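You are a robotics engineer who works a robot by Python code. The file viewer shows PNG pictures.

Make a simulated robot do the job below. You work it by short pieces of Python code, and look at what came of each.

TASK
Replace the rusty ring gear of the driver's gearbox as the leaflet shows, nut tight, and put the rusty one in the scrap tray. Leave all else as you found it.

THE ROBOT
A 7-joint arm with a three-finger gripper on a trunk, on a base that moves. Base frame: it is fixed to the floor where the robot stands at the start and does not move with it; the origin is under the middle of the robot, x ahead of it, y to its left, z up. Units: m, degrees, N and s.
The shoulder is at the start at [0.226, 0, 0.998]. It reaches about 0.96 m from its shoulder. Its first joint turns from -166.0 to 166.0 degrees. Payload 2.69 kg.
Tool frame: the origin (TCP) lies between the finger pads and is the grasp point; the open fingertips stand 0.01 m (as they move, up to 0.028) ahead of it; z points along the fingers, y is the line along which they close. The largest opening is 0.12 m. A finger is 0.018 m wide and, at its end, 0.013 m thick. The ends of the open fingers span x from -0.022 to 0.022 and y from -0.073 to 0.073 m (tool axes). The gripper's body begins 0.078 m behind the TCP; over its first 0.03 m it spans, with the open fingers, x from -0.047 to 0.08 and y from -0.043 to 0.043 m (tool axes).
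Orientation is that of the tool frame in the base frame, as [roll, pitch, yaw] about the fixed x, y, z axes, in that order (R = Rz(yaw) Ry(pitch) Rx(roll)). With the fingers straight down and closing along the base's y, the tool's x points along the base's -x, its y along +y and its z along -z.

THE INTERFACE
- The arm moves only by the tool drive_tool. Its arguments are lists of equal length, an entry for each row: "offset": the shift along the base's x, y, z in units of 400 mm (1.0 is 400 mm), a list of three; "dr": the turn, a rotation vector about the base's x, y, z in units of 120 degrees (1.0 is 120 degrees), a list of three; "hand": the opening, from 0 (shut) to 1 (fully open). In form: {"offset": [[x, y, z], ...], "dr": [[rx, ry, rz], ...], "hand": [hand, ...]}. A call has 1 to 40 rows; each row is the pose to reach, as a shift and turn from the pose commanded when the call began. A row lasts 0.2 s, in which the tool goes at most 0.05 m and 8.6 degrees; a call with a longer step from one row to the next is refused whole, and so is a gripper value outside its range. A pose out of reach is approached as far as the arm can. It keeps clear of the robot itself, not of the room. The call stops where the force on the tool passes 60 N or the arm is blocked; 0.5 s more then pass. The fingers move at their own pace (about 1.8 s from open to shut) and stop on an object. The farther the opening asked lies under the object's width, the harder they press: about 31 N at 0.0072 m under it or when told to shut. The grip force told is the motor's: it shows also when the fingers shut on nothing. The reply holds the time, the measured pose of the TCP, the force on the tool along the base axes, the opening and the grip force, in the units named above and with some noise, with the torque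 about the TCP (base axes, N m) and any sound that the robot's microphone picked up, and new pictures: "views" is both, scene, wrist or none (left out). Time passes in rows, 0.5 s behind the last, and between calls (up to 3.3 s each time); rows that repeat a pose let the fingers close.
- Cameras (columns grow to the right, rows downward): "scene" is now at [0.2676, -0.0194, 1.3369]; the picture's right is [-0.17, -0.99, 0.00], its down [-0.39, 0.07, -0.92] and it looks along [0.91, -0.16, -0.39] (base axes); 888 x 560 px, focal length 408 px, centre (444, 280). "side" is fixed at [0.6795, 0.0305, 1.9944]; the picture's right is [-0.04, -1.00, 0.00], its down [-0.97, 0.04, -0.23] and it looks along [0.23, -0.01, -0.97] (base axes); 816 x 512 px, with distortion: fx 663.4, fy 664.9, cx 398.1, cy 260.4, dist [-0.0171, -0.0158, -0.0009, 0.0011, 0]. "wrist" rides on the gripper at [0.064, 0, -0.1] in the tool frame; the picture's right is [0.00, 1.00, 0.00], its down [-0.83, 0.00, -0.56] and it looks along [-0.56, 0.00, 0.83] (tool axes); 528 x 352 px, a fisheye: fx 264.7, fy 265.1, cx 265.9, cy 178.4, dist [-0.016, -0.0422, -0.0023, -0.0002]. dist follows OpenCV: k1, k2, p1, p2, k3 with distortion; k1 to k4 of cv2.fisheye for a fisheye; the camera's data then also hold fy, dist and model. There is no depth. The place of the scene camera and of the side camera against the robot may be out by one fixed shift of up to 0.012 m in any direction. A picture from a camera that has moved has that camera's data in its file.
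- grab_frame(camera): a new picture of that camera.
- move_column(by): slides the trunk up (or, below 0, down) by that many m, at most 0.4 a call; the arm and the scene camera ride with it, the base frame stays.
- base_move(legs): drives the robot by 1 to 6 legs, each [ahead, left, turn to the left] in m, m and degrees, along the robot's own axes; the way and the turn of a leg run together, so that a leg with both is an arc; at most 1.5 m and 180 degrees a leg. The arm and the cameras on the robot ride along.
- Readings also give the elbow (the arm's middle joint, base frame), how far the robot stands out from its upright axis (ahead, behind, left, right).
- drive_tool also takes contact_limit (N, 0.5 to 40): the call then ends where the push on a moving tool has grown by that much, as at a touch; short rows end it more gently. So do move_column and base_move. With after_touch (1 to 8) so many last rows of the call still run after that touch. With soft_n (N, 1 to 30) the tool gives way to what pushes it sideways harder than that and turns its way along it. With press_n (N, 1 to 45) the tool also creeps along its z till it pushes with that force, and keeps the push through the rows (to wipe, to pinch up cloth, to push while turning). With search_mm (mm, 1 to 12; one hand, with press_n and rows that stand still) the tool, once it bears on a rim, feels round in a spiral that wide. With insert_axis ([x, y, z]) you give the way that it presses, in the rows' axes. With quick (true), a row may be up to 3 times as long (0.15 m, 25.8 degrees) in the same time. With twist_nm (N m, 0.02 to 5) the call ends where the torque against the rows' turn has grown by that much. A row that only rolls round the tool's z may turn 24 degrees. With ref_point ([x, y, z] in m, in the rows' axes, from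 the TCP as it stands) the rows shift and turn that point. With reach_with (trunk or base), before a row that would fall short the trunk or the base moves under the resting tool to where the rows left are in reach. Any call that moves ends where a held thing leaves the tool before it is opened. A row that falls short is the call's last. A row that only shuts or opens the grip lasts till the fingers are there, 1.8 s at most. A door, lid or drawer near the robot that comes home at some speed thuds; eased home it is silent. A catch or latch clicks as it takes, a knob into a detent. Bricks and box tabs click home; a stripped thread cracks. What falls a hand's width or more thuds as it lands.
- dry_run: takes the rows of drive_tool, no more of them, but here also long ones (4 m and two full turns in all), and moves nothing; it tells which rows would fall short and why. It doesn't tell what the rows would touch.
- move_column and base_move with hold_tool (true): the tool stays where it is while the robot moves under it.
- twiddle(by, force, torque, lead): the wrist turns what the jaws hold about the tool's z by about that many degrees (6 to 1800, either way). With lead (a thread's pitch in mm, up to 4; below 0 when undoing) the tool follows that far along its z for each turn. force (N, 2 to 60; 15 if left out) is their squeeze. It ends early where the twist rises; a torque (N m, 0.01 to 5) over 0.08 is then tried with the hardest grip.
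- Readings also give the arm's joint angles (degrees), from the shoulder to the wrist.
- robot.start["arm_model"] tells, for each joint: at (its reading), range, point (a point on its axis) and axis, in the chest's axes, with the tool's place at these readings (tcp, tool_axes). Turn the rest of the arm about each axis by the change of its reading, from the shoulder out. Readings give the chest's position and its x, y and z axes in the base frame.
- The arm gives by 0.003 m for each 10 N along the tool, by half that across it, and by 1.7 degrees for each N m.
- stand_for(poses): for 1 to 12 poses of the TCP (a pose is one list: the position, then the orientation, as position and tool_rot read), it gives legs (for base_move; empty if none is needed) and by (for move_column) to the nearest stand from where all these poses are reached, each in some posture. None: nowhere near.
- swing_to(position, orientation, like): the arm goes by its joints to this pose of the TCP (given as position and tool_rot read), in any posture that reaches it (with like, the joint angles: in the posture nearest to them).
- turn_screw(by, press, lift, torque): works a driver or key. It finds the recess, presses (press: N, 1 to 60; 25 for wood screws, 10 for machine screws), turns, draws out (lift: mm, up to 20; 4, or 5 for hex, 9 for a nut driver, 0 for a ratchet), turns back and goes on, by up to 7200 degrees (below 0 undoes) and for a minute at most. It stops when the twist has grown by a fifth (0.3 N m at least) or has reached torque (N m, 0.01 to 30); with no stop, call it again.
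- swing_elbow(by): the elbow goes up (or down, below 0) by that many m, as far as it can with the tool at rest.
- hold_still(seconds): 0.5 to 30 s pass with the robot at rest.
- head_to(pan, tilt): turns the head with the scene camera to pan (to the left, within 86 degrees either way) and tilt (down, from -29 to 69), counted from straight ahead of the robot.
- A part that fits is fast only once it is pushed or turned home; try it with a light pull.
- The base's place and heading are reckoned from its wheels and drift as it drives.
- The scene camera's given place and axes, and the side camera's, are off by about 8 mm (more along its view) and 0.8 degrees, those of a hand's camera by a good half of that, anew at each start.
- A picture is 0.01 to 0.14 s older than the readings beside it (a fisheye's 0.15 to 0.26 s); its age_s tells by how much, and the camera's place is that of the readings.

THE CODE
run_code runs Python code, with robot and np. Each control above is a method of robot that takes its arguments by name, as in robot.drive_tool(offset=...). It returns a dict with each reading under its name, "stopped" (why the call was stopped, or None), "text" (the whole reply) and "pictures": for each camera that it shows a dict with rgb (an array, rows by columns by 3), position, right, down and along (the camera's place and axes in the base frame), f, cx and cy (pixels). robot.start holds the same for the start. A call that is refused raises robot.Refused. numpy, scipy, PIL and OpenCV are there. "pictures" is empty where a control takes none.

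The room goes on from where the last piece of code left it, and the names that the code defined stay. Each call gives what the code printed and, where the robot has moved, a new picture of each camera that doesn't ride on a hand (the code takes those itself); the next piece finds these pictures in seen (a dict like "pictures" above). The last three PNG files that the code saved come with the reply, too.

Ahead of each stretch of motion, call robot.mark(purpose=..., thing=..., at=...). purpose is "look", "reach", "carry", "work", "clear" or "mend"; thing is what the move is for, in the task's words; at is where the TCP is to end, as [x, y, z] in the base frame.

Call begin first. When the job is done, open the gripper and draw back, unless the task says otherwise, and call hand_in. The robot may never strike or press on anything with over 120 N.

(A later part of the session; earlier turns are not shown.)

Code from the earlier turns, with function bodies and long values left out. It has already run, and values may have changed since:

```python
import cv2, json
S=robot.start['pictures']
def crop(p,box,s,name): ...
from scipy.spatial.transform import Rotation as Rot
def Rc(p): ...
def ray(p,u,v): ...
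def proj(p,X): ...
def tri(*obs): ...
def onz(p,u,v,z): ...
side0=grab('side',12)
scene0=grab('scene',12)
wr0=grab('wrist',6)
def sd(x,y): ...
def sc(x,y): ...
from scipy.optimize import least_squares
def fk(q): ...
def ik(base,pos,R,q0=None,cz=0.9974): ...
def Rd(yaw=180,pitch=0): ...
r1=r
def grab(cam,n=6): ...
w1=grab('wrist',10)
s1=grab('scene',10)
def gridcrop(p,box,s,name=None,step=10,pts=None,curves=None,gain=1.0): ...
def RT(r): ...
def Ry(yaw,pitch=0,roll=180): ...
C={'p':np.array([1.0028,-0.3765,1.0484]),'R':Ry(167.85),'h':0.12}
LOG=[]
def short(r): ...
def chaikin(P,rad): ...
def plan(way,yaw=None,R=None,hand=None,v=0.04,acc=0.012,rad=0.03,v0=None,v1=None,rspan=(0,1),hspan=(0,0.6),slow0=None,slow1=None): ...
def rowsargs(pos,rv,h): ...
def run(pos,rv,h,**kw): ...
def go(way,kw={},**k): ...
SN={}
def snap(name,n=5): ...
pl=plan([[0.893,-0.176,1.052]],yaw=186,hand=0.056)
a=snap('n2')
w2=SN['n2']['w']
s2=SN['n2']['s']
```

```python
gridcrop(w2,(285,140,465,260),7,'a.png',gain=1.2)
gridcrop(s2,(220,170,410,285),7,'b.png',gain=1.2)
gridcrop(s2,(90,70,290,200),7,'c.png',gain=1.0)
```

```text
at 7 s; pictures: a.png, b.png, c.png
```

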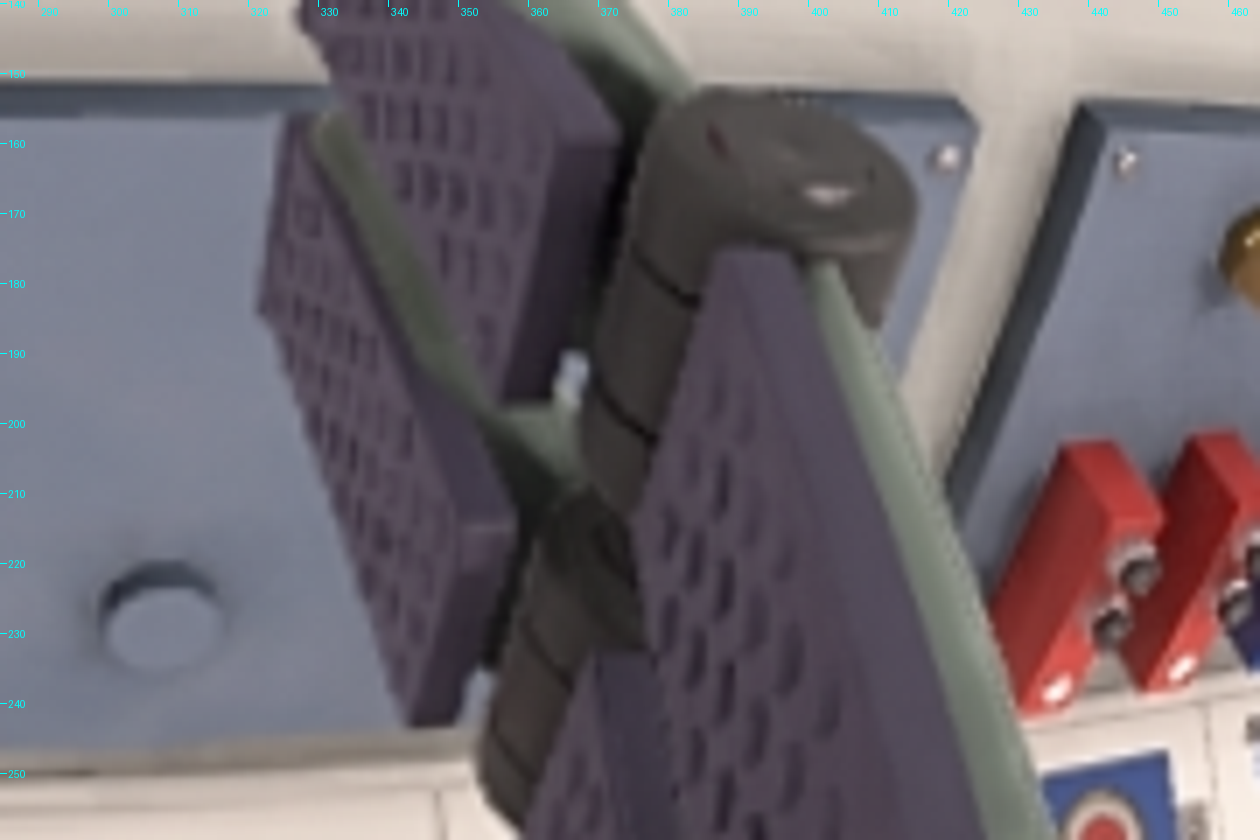

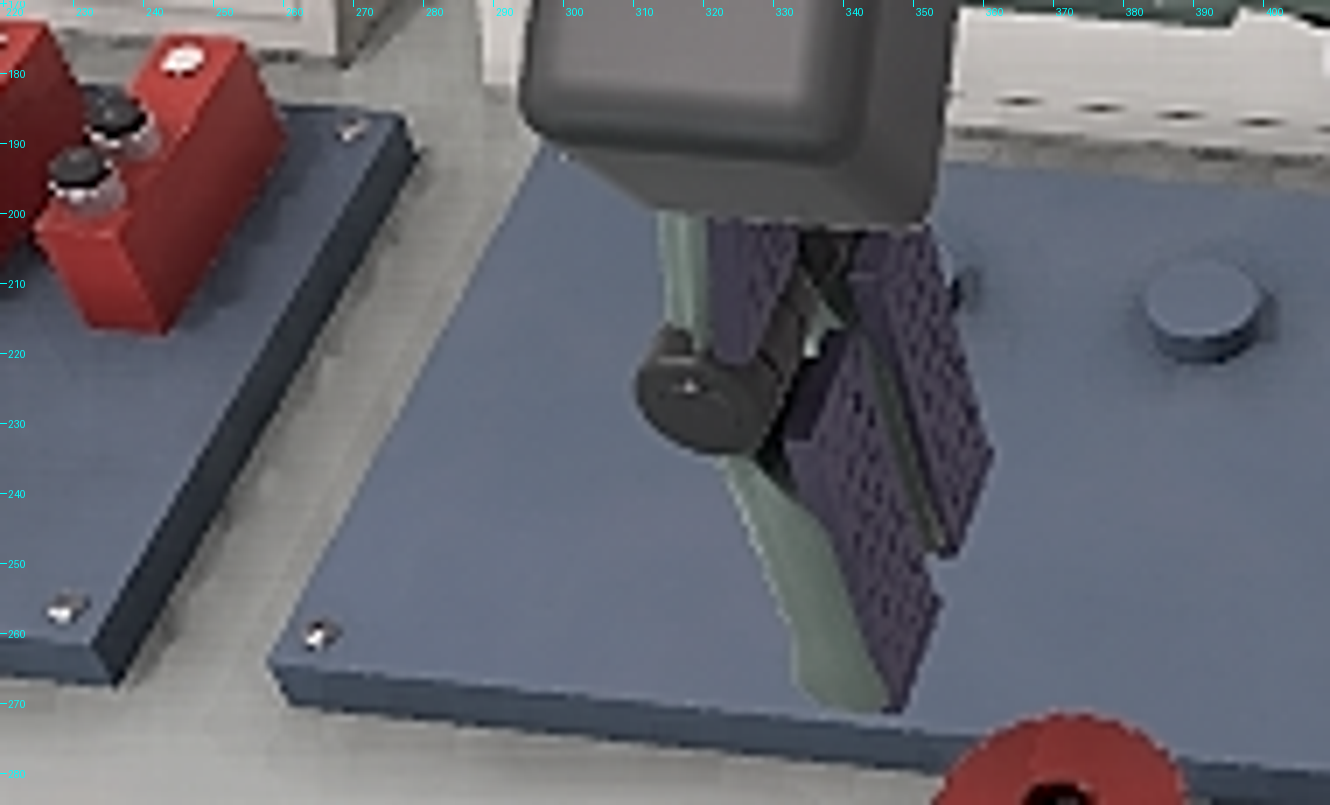

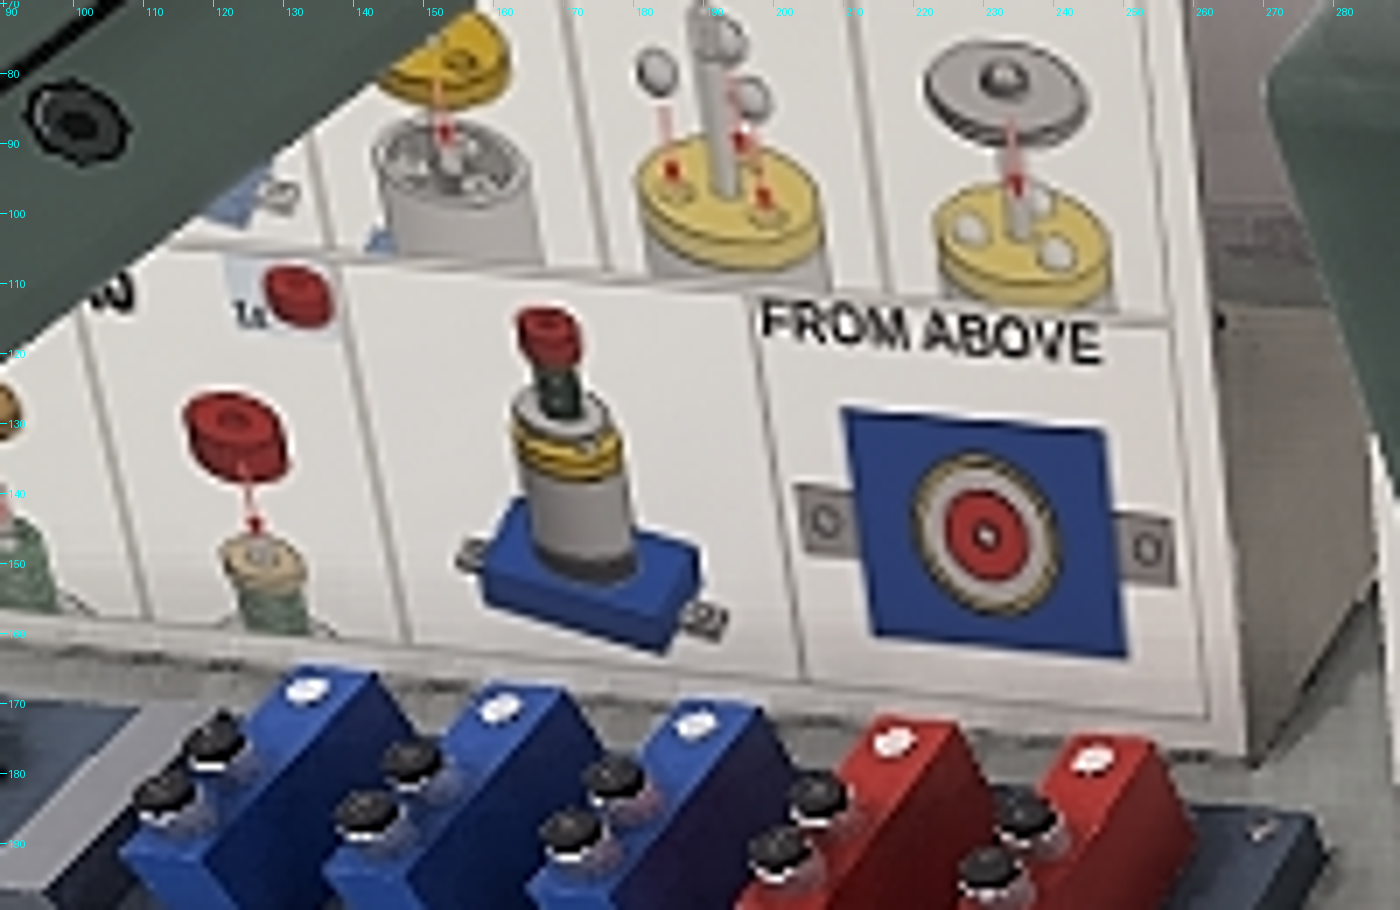

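```python
OBS=[]  # (snapshot, cam, name, u, v, sigma)
def add(sn,cam,box,s,d,sig=0.5):
    for k,(x,y) in d.items(): OBS.append((sn,cam,k,box[0]+x/s-.5,box[1]+y/s-.5,sig))
add('n1','w',(155,75),6,dict(sFR=(107,312),sBR=(400,853),h3=(827,187),h2=(1019,135),h1=(1206,88),D=(475,337),Cc=(1009,571),ring=(690,552)))
add('n1','w',(440,90),12,dict(B=(402,455),A=(692,370)))
add('n1','w',(80,135),8,dict(f0=(546,137),f1=(606,392)),0.8)
add('n1','w',(370,115),7,dict(f2=(226,90),f3=(168,325),f4=(143,412),f5=(87,610)),0.8)
add('n2','w',(190,15),7,dict(bFR=(304,92),bFL=(1006,103),bBR=(325,605),bBL=(978,601),cR=(238,345),cL=(1052,351),nut=(775,599)))
add('n2','w',(190,15),7,dict(f0=(192,836),f2=(985,675),f3=(960,893),f4=(950,987),f5=(921,1185)),0.8)
add('n2','w',(50,150),9,dict(sFR=(104,176),sBR=(379,772),h3=(720,268),h2=(922,266),ring=(502,638)))
add('n2','w',(285,140),7,dict(B=(163,627),sFL=(946,157),m2=(1126,160),red1=(1057,690),red2=(1181,668)))
add('n2','s',(490,130),6,dict(sBR=(975,553),sFR=(1102,1034),h1=(113,855),h2=(276,871),h3=(443,888),Cc=(371,586),D=(770,880),ring=(669,635)))
add('n2','s',(320,180),5,dict(A=(143,143),B=(359,166)))
add('n2','s',(305,235),7,dict(nut=(465,356),bFL=(205,1012),bFR=(846,1092),bBR=(908,652),cL=(209,815),cR=(951,903)))
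add('n2','s',(305,235),7,dict(f2=(306,258),f3=(346,148),f4=(362,102),f0=(790,226)),0.8)
add('n2','s',(220,170),7,dict(sFL=(319,633),m2=(66,607),red1=(181,59)))
add('n2','s',(220,170),7,dict(f5=(995,455)),0.8)
add('n2','s',(90,70),7,dict(red2=(893,740)))
add('n1','s',(490,130),6,dict(f2=(402,382)),1.2)
add('x','side',(440,100),4.5,dict(B=(136,292),Cc=(712,217),D=(955,381),h1=(605,443),h2=(695,433),h3=(784,420),sBR=(1047,95),sFR=(1131,430),ring=(898,272),nut=(394,766),bFL=(217,957),bFR=(476,916),bBL=(186,752),cL=(165,862),cR=(484,820)))
add('x','s0',(400,250),5,dict(nut=(356,338),ring=(717,262),B=(111,368),Cc=(569,311),D=(799,361),h1=(527,415),h2=(600,405),h3=(672,396),bFL=(246,727),bFR=(503,676),bBL=(192,597)),0.7)
FX={'f0':(0.009,-1),'f1':(-0.009,-1),'f2':(0.022,1),'f3':(0.004,1),'f4':(-0.004,1),'f5':(-0.022,1)}
Rw0=np.array([[0,-0.8314,-0.5557],[1,0,0],[0,-0.5557,0.8314]]); Rw0=Rot.from_matrix(Rw0); tw0=np.array([0.064,0,-0.1])
def mk(base,pos,R):
    p=dict(base); M=R.as_matrix(); p['position']=np.array(pos); p['right'],p['down'],p['along']=M[:,0],M[:,1],M[:,2]; return p
def adj(base,x): return mk(base,np.array(base['position'])+x[:3],Rot.from_matrix(Rc(base))*Rot.from_rotvec(x[3:6]))
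def wcam(p,R,x): return mk(w1,p+R.apply(tw0+x[:3]),R*Rw0*Rot.from_rotvec(x[3:6]))
PL=[['h1','h2','h3'],['sFR','sBR','sFL','m2'],['A','B','Cc','D'],['bFR','bFL','bBR','bBL'],['cL','cR'],['red1','red2']]
def bundle(verbose=True):
    names=sorted({o[2] for o in OBS if o[2] not in FX}); sns=sorted({o[0] for o in OBS if o[0]!='x'})
    def cams(x):
        T={}
        for i,s in enumerate(sns):
            e=x[24+7*i:31+7*i]; T[s]=(SN[s]['p']+e[:3],Rot.from_rotvec(e[3:6])*SN[s]['R'],e[6])
        cm={('x','side'):adj(side0,x[12:18]),('x','s0'):adj(scene0,x[18:24])}
        sc_=adj(s1,x[6:12])
        for s in sns: cm[(s,'w')]=wcam(T[s][0],T[s][1],x[:6]); cm[(s,'s')]=sc_
        return cm,T
    n0=24+7*len(sns); x0=np.zeros(n0+3*len(names))
    for i,s in enumerate(sns): x0[30+7*i]=0.01 if SN[s]['h']>0.11 else 0.026
    cm,T=cams(x0)
    for j,n in enumerate(names): x0[n0+3*j:n0+3*j+3]=tri(*[(cm[(o[0],o[1])],o[3],o[4]) for o in OBS if o[2]==n])[0]
    def f(x):
        cm,T=cams(x); P={n:x[n0+3*j:n0+3*j+3] for j,n in enumerate(names)}; res=[]
        for s,c,n,u,v,sg in OBS:
            if n in FX: X=T[s][0]+T[s][1].apply([FX[n][0],FX[n][1]*SN[s]['r']['width']/2,T[s][2]])
            else: X=P[n]
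            res+=list((proj(cm[(s,c)],X)[0]-[u,v])/sg)
        res+=list(x[:3]/0.004)+list(x[3:6]/0.008)+list(x[6:9]/0.012)+list(x[9:12]/0.014)+list(x[12:15]/0.02)+list(x[15:18]/0.02)+list(x[18:21]/0.02)+list(x[21:24]/0.02)
        for i,s in enumerate(sns):
            e=x[24+7*i:31+7*i]; res+=list(e[:3]/0.0005)+list(e[3:6]/0.002)+[(e[6]-0.01)/0.0005 if SN[s]['h']>0.11 else (e[6]-0.026)/0.003]
        for g in PL:
            z=np.array([P[n][2] for n in g]); res+=list((z-z.mean())/0.0002)
        return np.array(res)
    sol=least_squares(f,x0,x_scale=0.001,loss='soft_l1',f_scale=1.5); x=sol.x
    cov=np.sqrt(np.diag(np.linalg.inv(sol.jac.T@sol.jac)))
    cm,T=cams(x); P={n:x[n0+3*j:n0+3*j+3] for j,n in enumerate(names)}
    if verbose:
        print('rms',np.sqrt(np.mean(sol.fun[:2*len(OBS)]**2)))
        for k,nm in enumerate(['wrist','scene','side','s0']): print(nm,(x[6*k:6*k+3]*1000).round(1),np.degrees(x[6*k+3:6*k+6]).round(2),'+-',(cov[6*k:6*k+3]*1000).round(1),np.degrees(cov[6*k+3:6*k+6]).round(2))
        for i,s in enumerate(sns): e=x[24+7*i:31+7*i]; print(s,(e[:3]*1000).round(1),np.degrees(e[3:6]).round(2),'tipz',round(e[6]*1000,1),'w',SN[s]['r']['width'])
        for j,n in enumerate(names): print(n,P[n],(cov[n0+3*j:n0+3*j+3]*1000).round(1))
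        for i,o in enumerate(OBS):
            if np.hypot(*sol.fun[2*i:2*i+2])>2: print('  outlier',o[:3],(sol.fun[2*i:2*i+2]*o[5]).round(1))
    return x,cm,T,P
XB,CM,TT,PT=bundle()
```

```text
rms 0.7554639196578106
wrist [-0.2 -3.7  6. ] [-0.33  0.03  0.28] +- [0.6 0.5 0.7] [0.28 0.2  0.13]
scene [-4.8  1.5 13.1] [-0.54 -0.08 -0.49] +- [1.6 1.8 1.7] [0.27 0.22 0.15]
side [-12.   13.1   7.9] [-0.54  0.04 -0.4 ] +- [7.2 6.4 6.4] [0.39 0.35 0.19]
s0 [-21.6   8.5  13.3] [-0.1  -0.28 -0.28] +- [6.1 4.8 6.7] [0.41 0.33 0.33]
n1 [0.2 0.2 0.1] [-0.01 -0.02  0.13] tipz 9.9 w 0.1199
n2 [-0.1 -0.2 -0.1] [ 0.03  0.02 -0.43] tipz 27.3 w 0.0561
A [ 1.0875 -0.0337  0.8756] [2.  1.9 1.8]
B [ 1.0938 -0.0997  0.8756] [1.9 1.4 1.8]
Cc [ 1.1186 -0.3342  0.8755] [1.8 1.  1.8]
D [ 1.0471 -0.4253  0.8756] [1.4 1.1 1.8]
bBL [ 0.9052 -0.1096  0.8747] [1.2 1.1 1.9]
bBR [ 0.9165 -0.2093  0.8747] [1.2 0.8 1.9]
bFL [ 0.827  -0.1178  0.8747] [1.1 1.1 1.9]
bFR [ 0.8379 -0.2174  0.8747] [1.  0.8 1.9]
cL [ 0.8652 -0.1011  0.8627] [1.2 1.2 2.1]
cR [ 0.8783 -0.2261  0.8627] [1.1 0.8 2.1]
h1 [ 1.0269 -0.2847  0.8693] [1.4 0.8 1.6]
h2 [ 1.0307 -0.3209  0.8693] [1.4 0.8 1.6]
h3 [ 1.0344 -0.3572  0.8693] [1.4 0.8 1.6]
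m2 [0.9631 0.092  0.871 ] [1.8 3.  2.1]
nut [ 0.8712 -0.163   1.0043] [0.8 0.8 1.8]
red1 [1.0943 0.1316 0.8957] [6.1 7.  5.9]
red2 [1.0897 0.1771 0.8957] [6.1 7.8 5.9]
ring [ 1.0787 -0.3923  0.9131] [1.7 0.9 1.9]
sBR [ 1.1698 -0.4792  0.871 ] [2.4 1.5 2.1]
sFL [0.9686 0.0408 0.871 ] [1.8 2.5 2.1]
sFR [ 1.026  -0.4949  0.871 ] [1.5 1.4 2.1]
  outlier ('n2', 's', 'nut') [-2.   0.1]
  outlier ('n2', 's', 'bFR') [-2.1 -0. ]
  outlier ('n2', 's', 'f2') [ 2.2 -0.1]
  outlier ('n2', 's', 'f3') [ 2.  -0.2]
  outlier ('n2', 's', 'f4') [ 2.1 -0.3]
  outlier ('n2', 's', 'f5') [ 1.7 -0.3]
at 7 s; pictures: none, as the robot has not moved
```

```python
def resid(CM,TT,PT,sel=lambda o:True):
    for o in OBS:
        if not sel(o): continue
        s,c,n,u,v,sg=o
        X=TT[s][0]+TT[s][1].apply([FX[n][0],FX[n][1]*SN[s]['r']['width']/2,TT[s][2]]) if n in FX else PT[n]
        print(s,c,n,np.round([u,v],1),(proj(CM[(s,c)],X)[0]-[u,v]).round(1),end=' | ')
    print()
for sel in [('n1','w'),('n2','w'),('n2','s'),('n1','s'),('x','side'),('x','s0')]: resid(CM,TT,PT,lambda o:o[:2]==sel); print()
def circ(c,r,n=60,R=None):
    t=np.linspace(0,2*np.pi,n,endpoint=False); q=np.stack([r*np.cos(t),r*np.sin(t),0*t],1)
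    return np.array(c)+(q if R is None else R.apply(q))
ft=np.array([TT['n2'][0]+TT['n2'][1].apply([FX[n][0],FX[n][1]*0.028,TT['n2'][2]]) for n in FX])
cs=[circ(PT['nut'],0.016),circ(PT['nut'],0.0042,20)]
gridcrop(s2,(305,225,445,325),9,'a.png',pts=proj(CM[('n2','s')],ft),curves=[proj(CM[('n2','s')],c) for c in cs],gain=1.2)
gridcrop(w2,(190,55,370,195),7,'b.png',pts=proj(CM[('n2','w')],ft),curves=[proj(CM[('n2','w')],c) for c in cs],gain=1.2)
```

```text
n1 w sFR [172.3 126.5] [-0.1 -0. ] | n1 w sBR [221.2 216.7] [0.4 0.2] | n1 w h3 [292.3 105.7] [-0.1  0.1] | n1 w h2 [324.3  97. ] [ 0.1 -0.1] | n1 w h1 [355.5  89.2] [ 0.  -0.1] | n1 w D [233.7 130.7] [0.  0.1] | n1 w Cc [322.7 169.7] [ 0.  -0.2] | n1 w ring [269.5 166.5] [0.  0.4] | n1 w B [473.  127.4] [-0.1 -0.3] | n1 w A [497.2 120.3] [-0. -0.] | n1 w f0 [147.8 151.6] [0.  0.4] | n1 w f1 [155.2 183.5] [ 0.5 -0.5] | n1 w f2 [401.8 127.4] [ 0.2 -0.3] | n1 w f3 [393.5 160.9] [ 0.6 -0.7] | n1 w f4 [389.9 173.4] [0.5 0.4] | n1 w f5 [381.9 201.6] [ 0.3 -0.3] | 

n2 w bFR [232.9  27.6] [-0.5  0.6] | n2 w bFL [333.2  29.2] [-0.2  0.2] | n2 w bBR [235.9 100.9] [-0.3  0.1] | n2 w bBL [329.2 100.4] [-0.2  0.2] | n2 w cR [223.5  63.8] [-0.3  0. ] | n2 w cL [339.8  64.6] [0.2 0.1] | n2 w nut [300.2 100.1] [-0.8  0.1] | n2 w f0 [216.9 133.9] [0.5 0.1] | n2 w f2 [330.2 110.9] [-0. -1.] | n2 w f3 [326.6 142.1] [0.1 0.5] | n2 w f4 [325.2 155.5] [-0.1  0.5] | n2 w f5 [321.1 183.8] [ 0.4 -0.2] | n2 w sFR [ 61.1 169.1] [ 0.1 -0.3] | n2 w sBR [ 91.6 235.3] [ 0.1 -0.7] | n2 w h3 [129.5 179.3] [ 0.2 -0.1] | n2 w h2 [151.9 179.1] [ 0.  -0.2] | n2 w ring [105.3 220.4] [-0.4 -0.2] | n2 w B [307.8 229.1] [-0.3 -0.3] | n2 w sFL [419.6 161.9] [0.1 0.2] | n2 w m2 [445.4 162.4] [0.4 0.3] | n2 w red1 [435.5 238.1] [ 0.1 -0.1] | n2 w red2 [453.2 234.9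] [-0.1  0.1] | 

n2 s sBR [652.  221.7] [ 0.2 -0.2] | n2 s sFR [673.2 301.8] [ 0.1 -0.3] | n2 s h1 [508.3 272. ] [ 0.  -0.3] | n2 s h2 [535.5 274.7] [ 0.2 -0.1] | n2 s h3 [563.3 277.5] [ 0.  -0.2] | n2 s Cc [551.3 227.2] [ 0.2 -0.2] | n2 s D [617.8 276.2] [-0.2  0.3] | n2 s ring [601.  235.3] [-0.3  0. ] | n2 s A [348.1 208.1] [-0. -0.] | n2 s B [391.3 212.7] [ 0.1 -0.4] | n2 s nut [370.9 285.4] [-2.   0.1] | n2 s bFL [333.8 379.1] [-0.7  0.6] | n2 s bFR [425.4 390.5] [-2.1 -0. ] | n2 s bBR [434.2 327.6] [-0.4  0.1] | n2 s cL [334.4 350.9] [0.2 0.2] | n2 s cR [440.4 363.5] [-0.4  0.1] | n2 s f2 [348.2 271.4] [ 2.2 -0.1] | n2 s f3 [353.9 255.6] [ 2.  -0.2] | n2 s f4 [356.2 249.1] [ 2.1 -0.3] | n2 s f0 [417.4 266.8] [ 0.4 -0.2] | n2 s sFL [265.1 259.9] [0.1 0.2] | n2 s m2 [228.9 256.2] [0.2 0.3] | n2 s red1 [245.4 177.9] [ 0.1 -0.1] | n2 s f5 [361.6 234.5] [ 1.7 -0.3] | n2 s red2 [217.1 175.2] [-0.1  0.1] | 

n1 s f2 [556.5 193.2] [-0.3 -0.1] | 

x side B [469.7 164.4] [-0.5 -0.1] | x side Cc [597.7 147.7] [-0.2  0.1] | x side D [651.7 184.2] [ 0.2 -0.2] | x side h1 [573.9 197.9] [0.  0.1] | x side h2 [593.9 195.7] [-0.1 -0.2] | x side h3 [613.7 192.8] [0.1 0.1] | x side sBR [672.2 120.6] [0.1 0.1] | x side sFR [690.8 195.1] [-0.1 -0. ] | x side ring [639.1 159.9] [0.1 0.2] | x side nut [527.1 269.7] [-0.1  0.1] | x side bFL [487.7 312.2] [ 0.3 -0.7] | x side bFR [545.3 303.1] [0.2 0.4] | x side bBL [480.8 266.6] [-0.2  0.3] | x side cL [476.2 291.1] [ 0.  -0.1] | x side cR [547.1 281.7] [ 0.  -0.3] | 

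x s0 nut [470.7 317.1] [-0.7 -0.2] | x s0 ring [542.9 301.9] [-0.2  0.7] | x s0 B [421.7 323.1] [-0.  -0.4] | x s0 Cc [513.3 311.7] [-0.1 -1. ] | x s0 D [559.3 321.7] [ 0.  -0.2] | x s0 h1 [504.9 332.5] [0.1 0.4] | x s0 h2 [519.5 330.5] [0.1 0.3] | x s0 h3 [533.9 328.7] [-0.  0.] | x s0 bFL [448.7 394.9] [ 0.2 -0.4] | x s0 bFR [500.1 384.7] [0.7 0.3] | x s0 bBL [437.9 368.9] [-0.1  0.3] |
at 7 s; pictures: a.png, b.png
```

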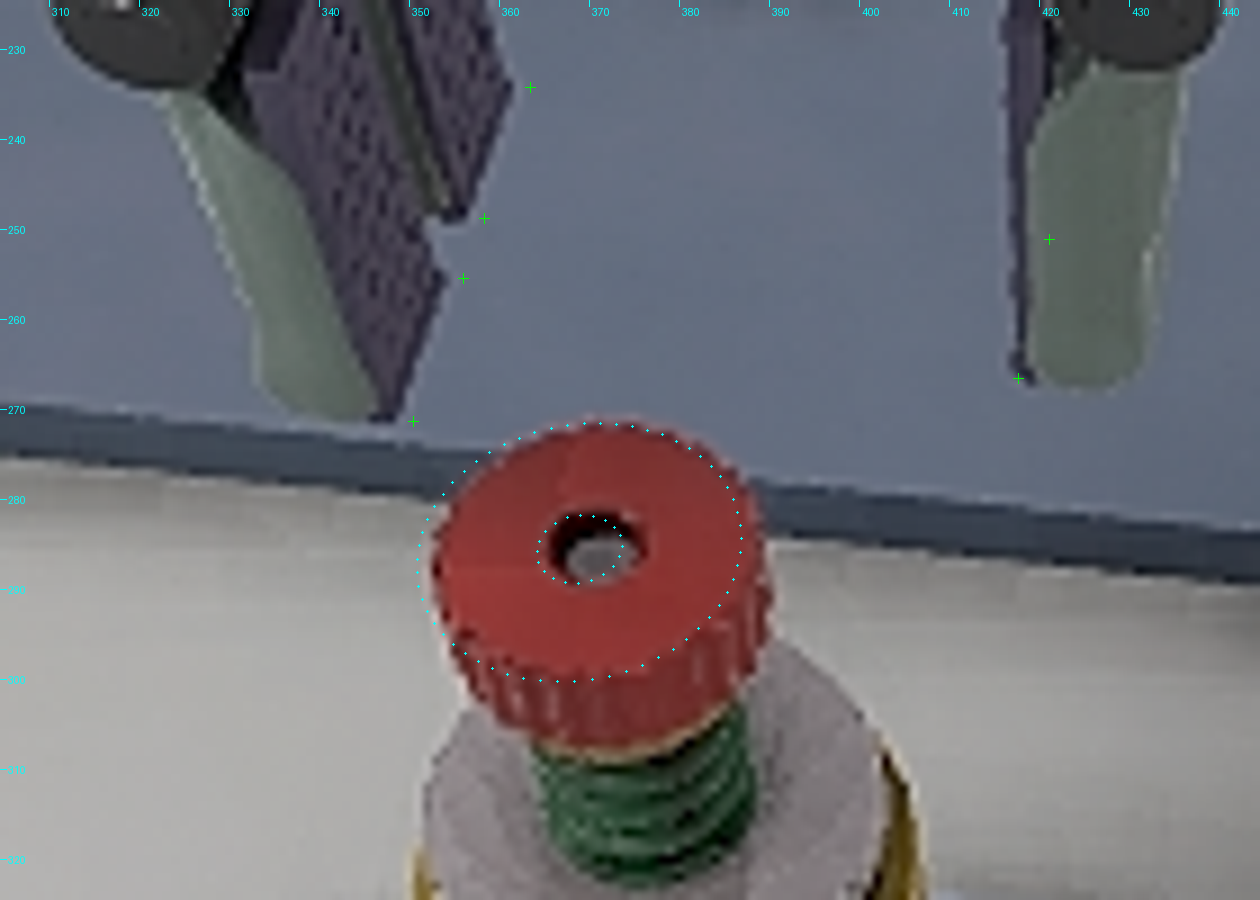

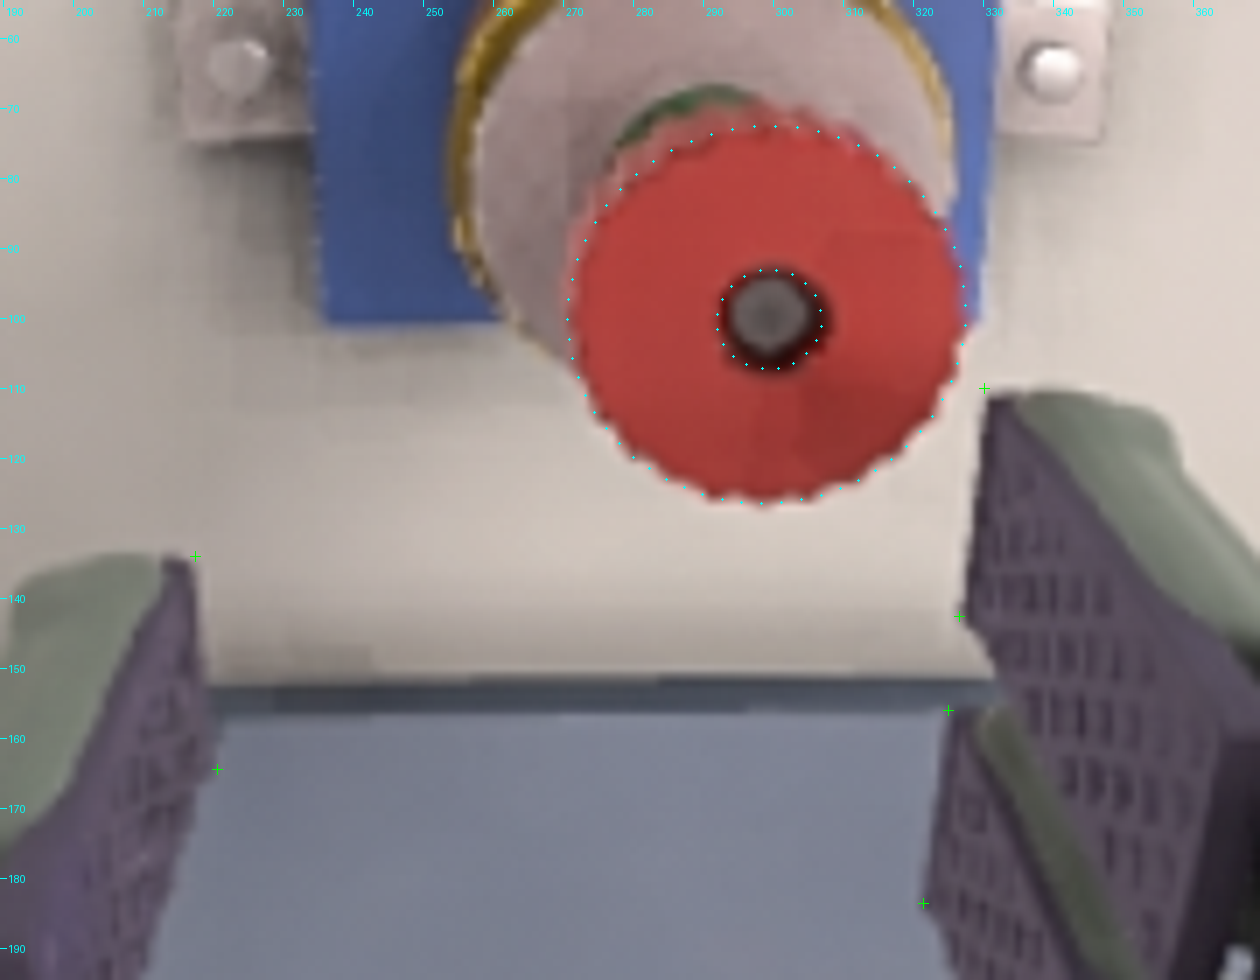

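```python
w2b=grab('wrist',5); s2b=grab('scene',5)
print({k:v for k,v in w2b.items() if k!='rgb'}); print({k:v for k,v in s2b.items() if k!='rgb'})
def shift(a,b,box):
    A=cv2.cvtColor(a['rgb'],cv2.COLOR_RGB2GRAY).astype(np.float32)[box[1]:box[3],box[0]:box[2]];B=cv2.cvtColor(b['rgb'],cv2.COLOR_RGB2GRAY).astype(np.float32)[box[1]:box[3],box[0]:box[2]]
    W=np.eye(2,3,dtype=np.float32); cc,W=cv2.findTransformECC(A,B,W,cv2.MOTION_TRANSLATION,(3,100,1e-6),None,3); return W[:,2].round(2),round(cc,4)
print('wrist nut',shift(w2,w2b,(265,60,322,130)),'ring',shift(w2,w2b,(80,180,135,240)),'finger',shift(w2,w2b,(330,105,360,150)))
print('scene finger',shift(s2,s2b,(405,235,440,272)),'nut',shift(s2,s2b,(350,275,400,320)))
print(robot.grab_frame(camera='wrist'))
```

```text
{'position': array([ 0.8291, -0.1818,  1.1506]), 'right': array([-0.1054,  0.9945, -0.002 ]), 'down': array([0.8259, 0.0886, 0.5568]), 'along': array([ 0.5539,  0.0571, -0.8307]), 'f': 264.7, 'cx': 265.9, 'cy': 178.4, 'fy': 265.1, 'dist': array([-0.016 , -0.0422, -0.0023, -0.0002]), 'model': 'fisheye', 'age_s': 0.202, 'sd': array([0., 0., 0.])}
{'position': array([ 0.6792, -0.2783,  1.285 ]), 'right': array([ 0.2216, -0.9751,  0.0002]), 'down': array([-0.7695, -0.175 , -0.6143]), 'along': array([ 0.599 ,  0.136 , -0.7891]), 'f': 408.1, 'cx': 444.0, 'cy': 280.0, 'age_s': 0.04, 'sd': array([0., 0., 0.])}
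wrist nut (array([-0.,  0.], dtype=float32), 1.0) ring (array([-0., -0.], dtype=float32), 0.9999) finger (array([ 0.01, -0.  ], dtype=float32), 1.0)
scene finger (array([-0., -0.], dtype=float32), 0.9996) nut (array([-0.,  0.], dtype=float32), 1.0)
{'stopped': None, 'text': 'taken', 'taken': '', 'pictures': {'wrist': {'position': array([ 0.8291, -0.1818,  1.1506]), 'right': array([-0.1054,  0.9945, -0.002 ]), 'down': array([0.8259, 0.0886, 0.5568]), 'along': array([ 0.5539,  0.0571, -0.8307]), 'f': 264.7, 'cx': 265.9, 'cy': 178.4, 'fy': 265.1, 'dist': array([-0.016 , -0.0422, -0.0023, -0.0002]), 'model': 'fisheye', 'age_s': 0.202, 'rgb': array([[[0, 0, 0],
        [1, 0, 0],
        [0, 0, 0],
        ...,
        [0, 0, 0],
        [0, 0, 0],
        [0, 0, 0]],

       [[0, 0, 0],
        [0, 0, 0],
        [1, 0, 1],
        ...,
        [0, 0, 0],
        [0, 0, 0],
        [0, 0, 0]],

       [[0, 0, 1],
        [0, 0, 0],
        [1, 0, 1],
        ...,
        [0, 0, 0],
        [0, 0, 0],
        [0, 1, 0]],

       ...,

       [[0, 0, 1],
        [0, 0, 0],
        [0, 0, 0],
        ...,
        [0, 0, 0],
        [0, 0, 0],
        [1, 0, 0]],

       [[0, 0, 0],
        [0, 0, 0],
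        [0, 1, 1],
        ...,
        [0, 0, 0],
        [1, 0, 0],
        [2, 1, 1]],

       [[0, 0, 0],
        [0, 0, 0],
        [0, 0, 0],
        ...,
        [0, 0, 0],
        [1, 0, 0],
        [1, 1, 0]]], shape=(352, 528, 3), dtype=uint8)}}}
at 7 s; pictures: none, as the robot has not moved
```

```python
SN['n2w']=dict(SN['n2']); SN['n2w']['sp']=0.003; SN['n2w']['sr']=0.007
OBS[:]=[(('n2w',)+o[1:]) if o[:2]==('n2','w') else o for o in OBS if not (o[:3]==('n2','s','bFR'))]
def bundle(verbose=True):
    names=sorted({o[2] for o in OBS if o[2] not in FX}); sns=sorted({o[0] for o in OBS if o[0]!='x'})
    def cams(x):
        T={}
        for i,s in enumerate(sns):
            e=x[24+7*i:31+7*i]; T[s]=(SN[s]['p']+e[:3],Rot.from_rotvec(e[3:6])*SN[s]['R'],e[6])
        cm={('x','side'):adj(side0,x[12:18]),('x','s0'):adj(scene0,x[18:24])}
        sc_=adj(s1,x[6:12])
        for s in sns: cm[(s,'w')]=wcam(T[s][0],T[s][1],x[:6]); cm[(s,'s')]=sc_
        return cm,T
    n0=24+7*len(sns); x0=np.zeros(n0+3*len(names))
    for i,s in enumerate(sns): x0[30+7*i]=0.01 if SN[s]['h']>0.11 else 0.026
    cm,T=cams(x0)
    for j,n in enumerate(names): x0[n0+3*j:n0+3*j+3]=tri(*[(cm[(o[0],o[1])],o[3],o[4]) for o in OBS if o[2]==n])[0]
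    def f(x):
        cm,T=cams(x); P={n:x[n0+3*j:n0+3*j+3] for j,n in enumerate(names)}; res=[]
        for s,c,n,u,v,sg in OBS:
            if n in FX: X=T[s][0]+T[s][1].apply([FX[n][0],FX[n][1]*SN[s]['r']['width']/2,T[s][2]])
            else: X=P[n]
            res+=list((proj(cm[(s,c)],X)[0]-[u,v])/sg)
        res+=list(x[:3]/0.004)+list(x[3:6]/0.008)+list(x[6:9]/0.012)+list(x[9:12]/0.014)+list(x[12:15]/0.02)+list(x[15:18]/0.02)+list(x[18:21]/0.02)+list(x[21:24]/0.02)
        for i,s in enumerate(sns):
            e=x[24+7*i:31+7*i]; res+=list(e[:3]/SN[s].get('sp',0.0005))+list(e[3:6]/SN[s].get('sr',0.002))+[(e[6]-0.01)/0.0005 if SN[s]['h']>0.11 else (e[6]-0.026)/0.003]
        for g in PL:
            z=np.array([P[n][2] for n in g]); res+=list((z-z.mean())/0.0002)
        res+=[(T['n2'][2]-T['n2w'][2])/0.0001]
        return np.array(res)
    sol=least_squares(f,x0,x_scale=0.001,loss='soft_l1',f_scale=1.5); x=sol.x
    cov=np.sqrt(np.diag(np.linalg.inv(sol.jac.T@sol.jac)))
    cm,T=cams(x); P={n:x[n0+3*j:n0+3*j+3] for j,n in enumerate(names)}
    if verbose:
        print('rms',np.sqrt(np.mean(sol.fun[:2*len(OBS)]**2)))
        for k,nm in enumerate(['wrist','scene','side','s0']): print(nm,(x[6*k:6*k+3]*1000).round(1),np.degrees(x[6*k+3:6*k+6]).round(2),'+-',(cov[6*k:6*k+3]*1000).round(1),np.degrees(cov[6*k+3:6*k+6]).round(2))
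        for i,s in enumerate(sns): e=x[24+7*i:31+7*i]; print(s,(e[:3]*1000).round(1),np.degrees(e[3:6]).round(2),'tipz',round(e[6]*1000,1),'w',SN[s]['r']['width'])
        for j,n in enumerate(names): print(n,P[n],(cov[n0+3*j:n0+3*j+3]*1000).round(1))
        for i,o in enumerate(OBS):
            if np.hypot(*sol.fun[2*i:2*i+2])>2: print('  outlier',o[:3],(sol.fun[2*i:2*i+2]*o[5]).round(1))
    return x,cm,T,P
XB,CM,TT,PT=bundle()
N=PT['nut']
def stack(ax,lst): return [circ([ax[0],ax[1],z],r,n=int(20+r*2000)) for z,r in lst]
zt=N[2]
lst=[(zt,0.016),(zt-0.012,0.016),(zt-0.049,0.025),(zt-0.061,0.027),(zt-0.069,0.027),(zt-0.115,0.027),(PT['bFL'][2],0.027)]
gridcrop(s2,(335,265,425,385),9,'a.png',curves=[proj(CM[('n2','s')],c) for c in stack(N,lst)],gain=1.2)
gridcrop(scene0,(440,305,505,395),12,'b.png',curves=[proj(CM[('x','s0')],c) for c in stack(N,lst)],gain=1.2)
```

```text
rms 0.40720703102426237
wrist [-0.3 -3.6  5.8] [-0.24  0.04  0.19] +- [0.6 0.6 0.7] [0.32 0.25 0.14]
scene [-3.2  3.8  9.3] [-0.37  0.29 -0.44] +- [1.6 2.1 2. ] [0.28 0.27 0.15]
side [-6.5 10.6 -5.4] [-0.6   0.2  -0.33] +- [7.7 7.1 6.9] [0.41 0.37 0.2 ]
s0 [-10.4   5.5   7. ] [ 0.03 -0.11 -0.22] +- [6.2 5.2 6.8] [0.42 0.35 0.33]
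n1 [0.  0.1 0. ] [-0.01 -0.01  0.03] tipz 9.9 w 0.1199
n2 [-0. -0. -0.] [ 0.    0.01 -0.01] tipz 27.2 w 0.0561
n2w [ 1.9 -3.3 -0.7] [ 0.21  0.05 -0.62] tipz 27.2 w 0.0561
A [ 1.085  -0.0389  0.8794] [2.1 2.  2. ]
B [ 1.0913 -0.1038  0.8794] [2.  1.4 2. ]
Cc [ 1.1156 -0.3347  0.8793] [2. 1. 2.]
D [ 1.0451 -0.4245  0.8793] [1.5 1.2 2. ]
bBL [ 0.9058 -0.1132  0.8785] [1.5 1.3 2.2]
bBR [ 0.9164 -0.2112  0.8785] [1.4 0.8 2.2]
bFL [ 0.8286 -0.121   0.8785] [1.3 1.3 2.2]
bFR [ 0.8391 -0.2187  0.8785] [1.2 0.9 2.2]
cL [ 0.8663 -0.1045  0.8665] [1.4 1.4 2.4]
cR [ 0.8789 -0.2276  0.8665] [1.3 0.8 2.4]
h1 [ 1.0254 -0.2857  0.8727] [1.4 0.8 1.8]
h2 [ 1.029  -0.3215  0.8727] [1.4 0.8 1.8]
h3 [ 1.0327 -0.3572  0.8727] [1.4 0.9 1.8]
m2 [0.9637 0.0858 0.8738] [2.  3.3 2.3]
nut [ 0.8728 -0.1656  1.0045] [1.3 1.  2.1]
red1 [1.0904 0.1215 0.901 ] [6.2 6.9 5.7]
red2 [1.0859 0.1658 0.901 ] [6.1 7.7 5.7]
ring [ 1.0766 -0.392   0.9156] [1.8 1.  2.1]
sBR [ 1.1667 -0.4784  0.8738] [2.5 1.7 2.3]
sFL [0.969  0.0354 0.8738] [1.9 2.8 2.3]
sFR [ 1.0245 -0.4935  0.8738] [1.6 1.6 2.3]
at 7 s; pictures: a.png, b.png
```

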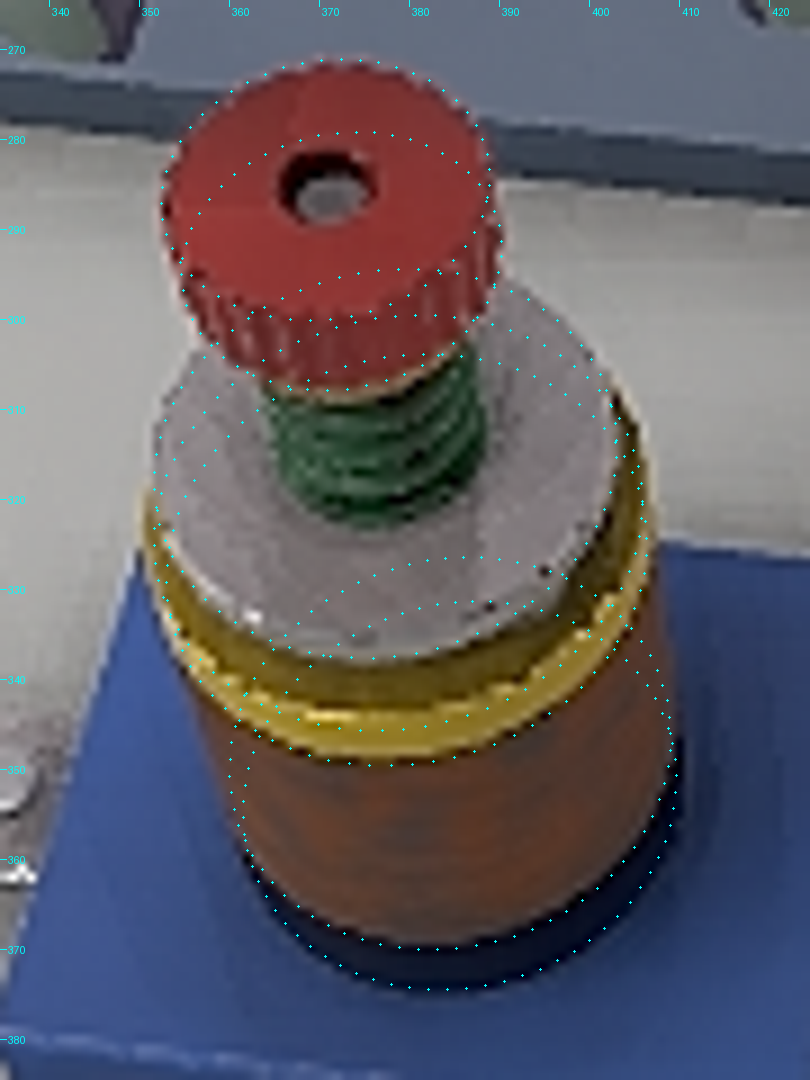

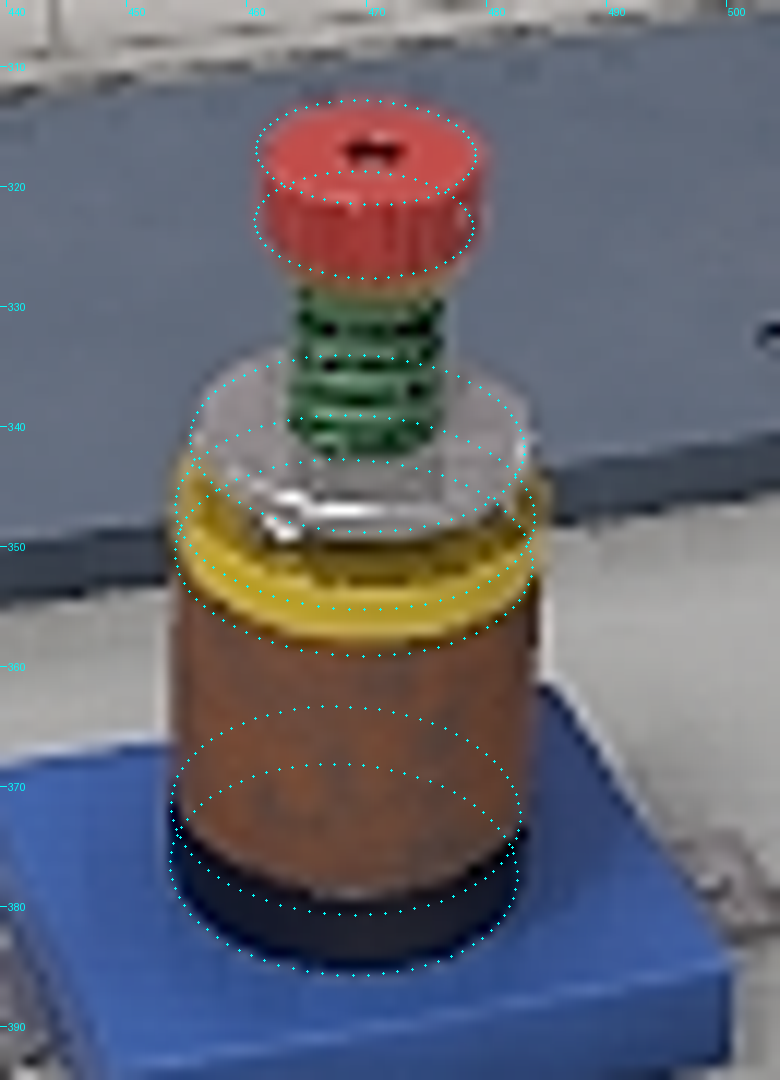

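```python
def settle(pl,n=1):
    pos,rv,h=pl
    return np.r_[pos,[pos[-1]]*n],np.r_[rv,[rv[-1]]*n],np.r_[h,[h[-1]]*n]
def go(way,kw={},st=1,**k):
    pl=plan(way,**k)
    return run(*(settle(pl,st) if st else pl),**kw)
AX=np.array([0.8728,-0.1656])
robot.mark(purpose="reach",thing="nut",at=[*AX,1.0225])
r=go([[*AX,1.046],[*AX,1.0225]],hand=0.046,rad=0.012,acc=0.005,slow1=(0.012,0.006))
a=snap('n3')
cw=wcam(C['p'],C['R'],XB[:6]); cs=adj(s1,XB[6:12])
def tipsat(p,R,w,z=0.0277): return np.array([p+R.apply([FX[n][0],FX[n][1]*w/2,z]) for n in FX])
ft=tipsat(C['p'],C['R'],r['width'])
cc=[circ(N,0.016),circ(N,0.0042,20)]
gridcrop(a['w'],(200,70,350,220),8,'a.png',pts=proj(cw,ft),curves=[proj(cw,c) for c in cc],gain=1.2)
gridcrop(a['s'],(310,235,450,385),8,'b.png',pts=proj(cs,ft),curves=[proj(cs,c) for c in cc],gain=1.2)
crop(a['w'],(0,0,528,352),2.5,'c.png')
```

```text
stopped=None; clock=8.5; position=[0.8738, -0.1663, 1.0215]; tool_rot=[-179.8, 0.0, -174.2]; ft_force=[0.5, -0.7, -0.6]; moment=[-0.01, 0.05, 0.02]; width=0.0459; finger_force=0.2; joint angles=[-117.8, 105.9, 47.3, 130.7, 48.1, 108.2, 135.8]; elbow=[0.5949, 0.02, 1.1203] | chest z 1.0008 | joints allow a turn about the tool's z of: [40.0, 0.0]
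   cmd [ 0.8728 -0.1656  1.0225] [ 180.    0. -174.] err mm [ 1.  -0.7 -1. ]
at 9 s; pictures: scene, side, a.png, b.png, c.png
```

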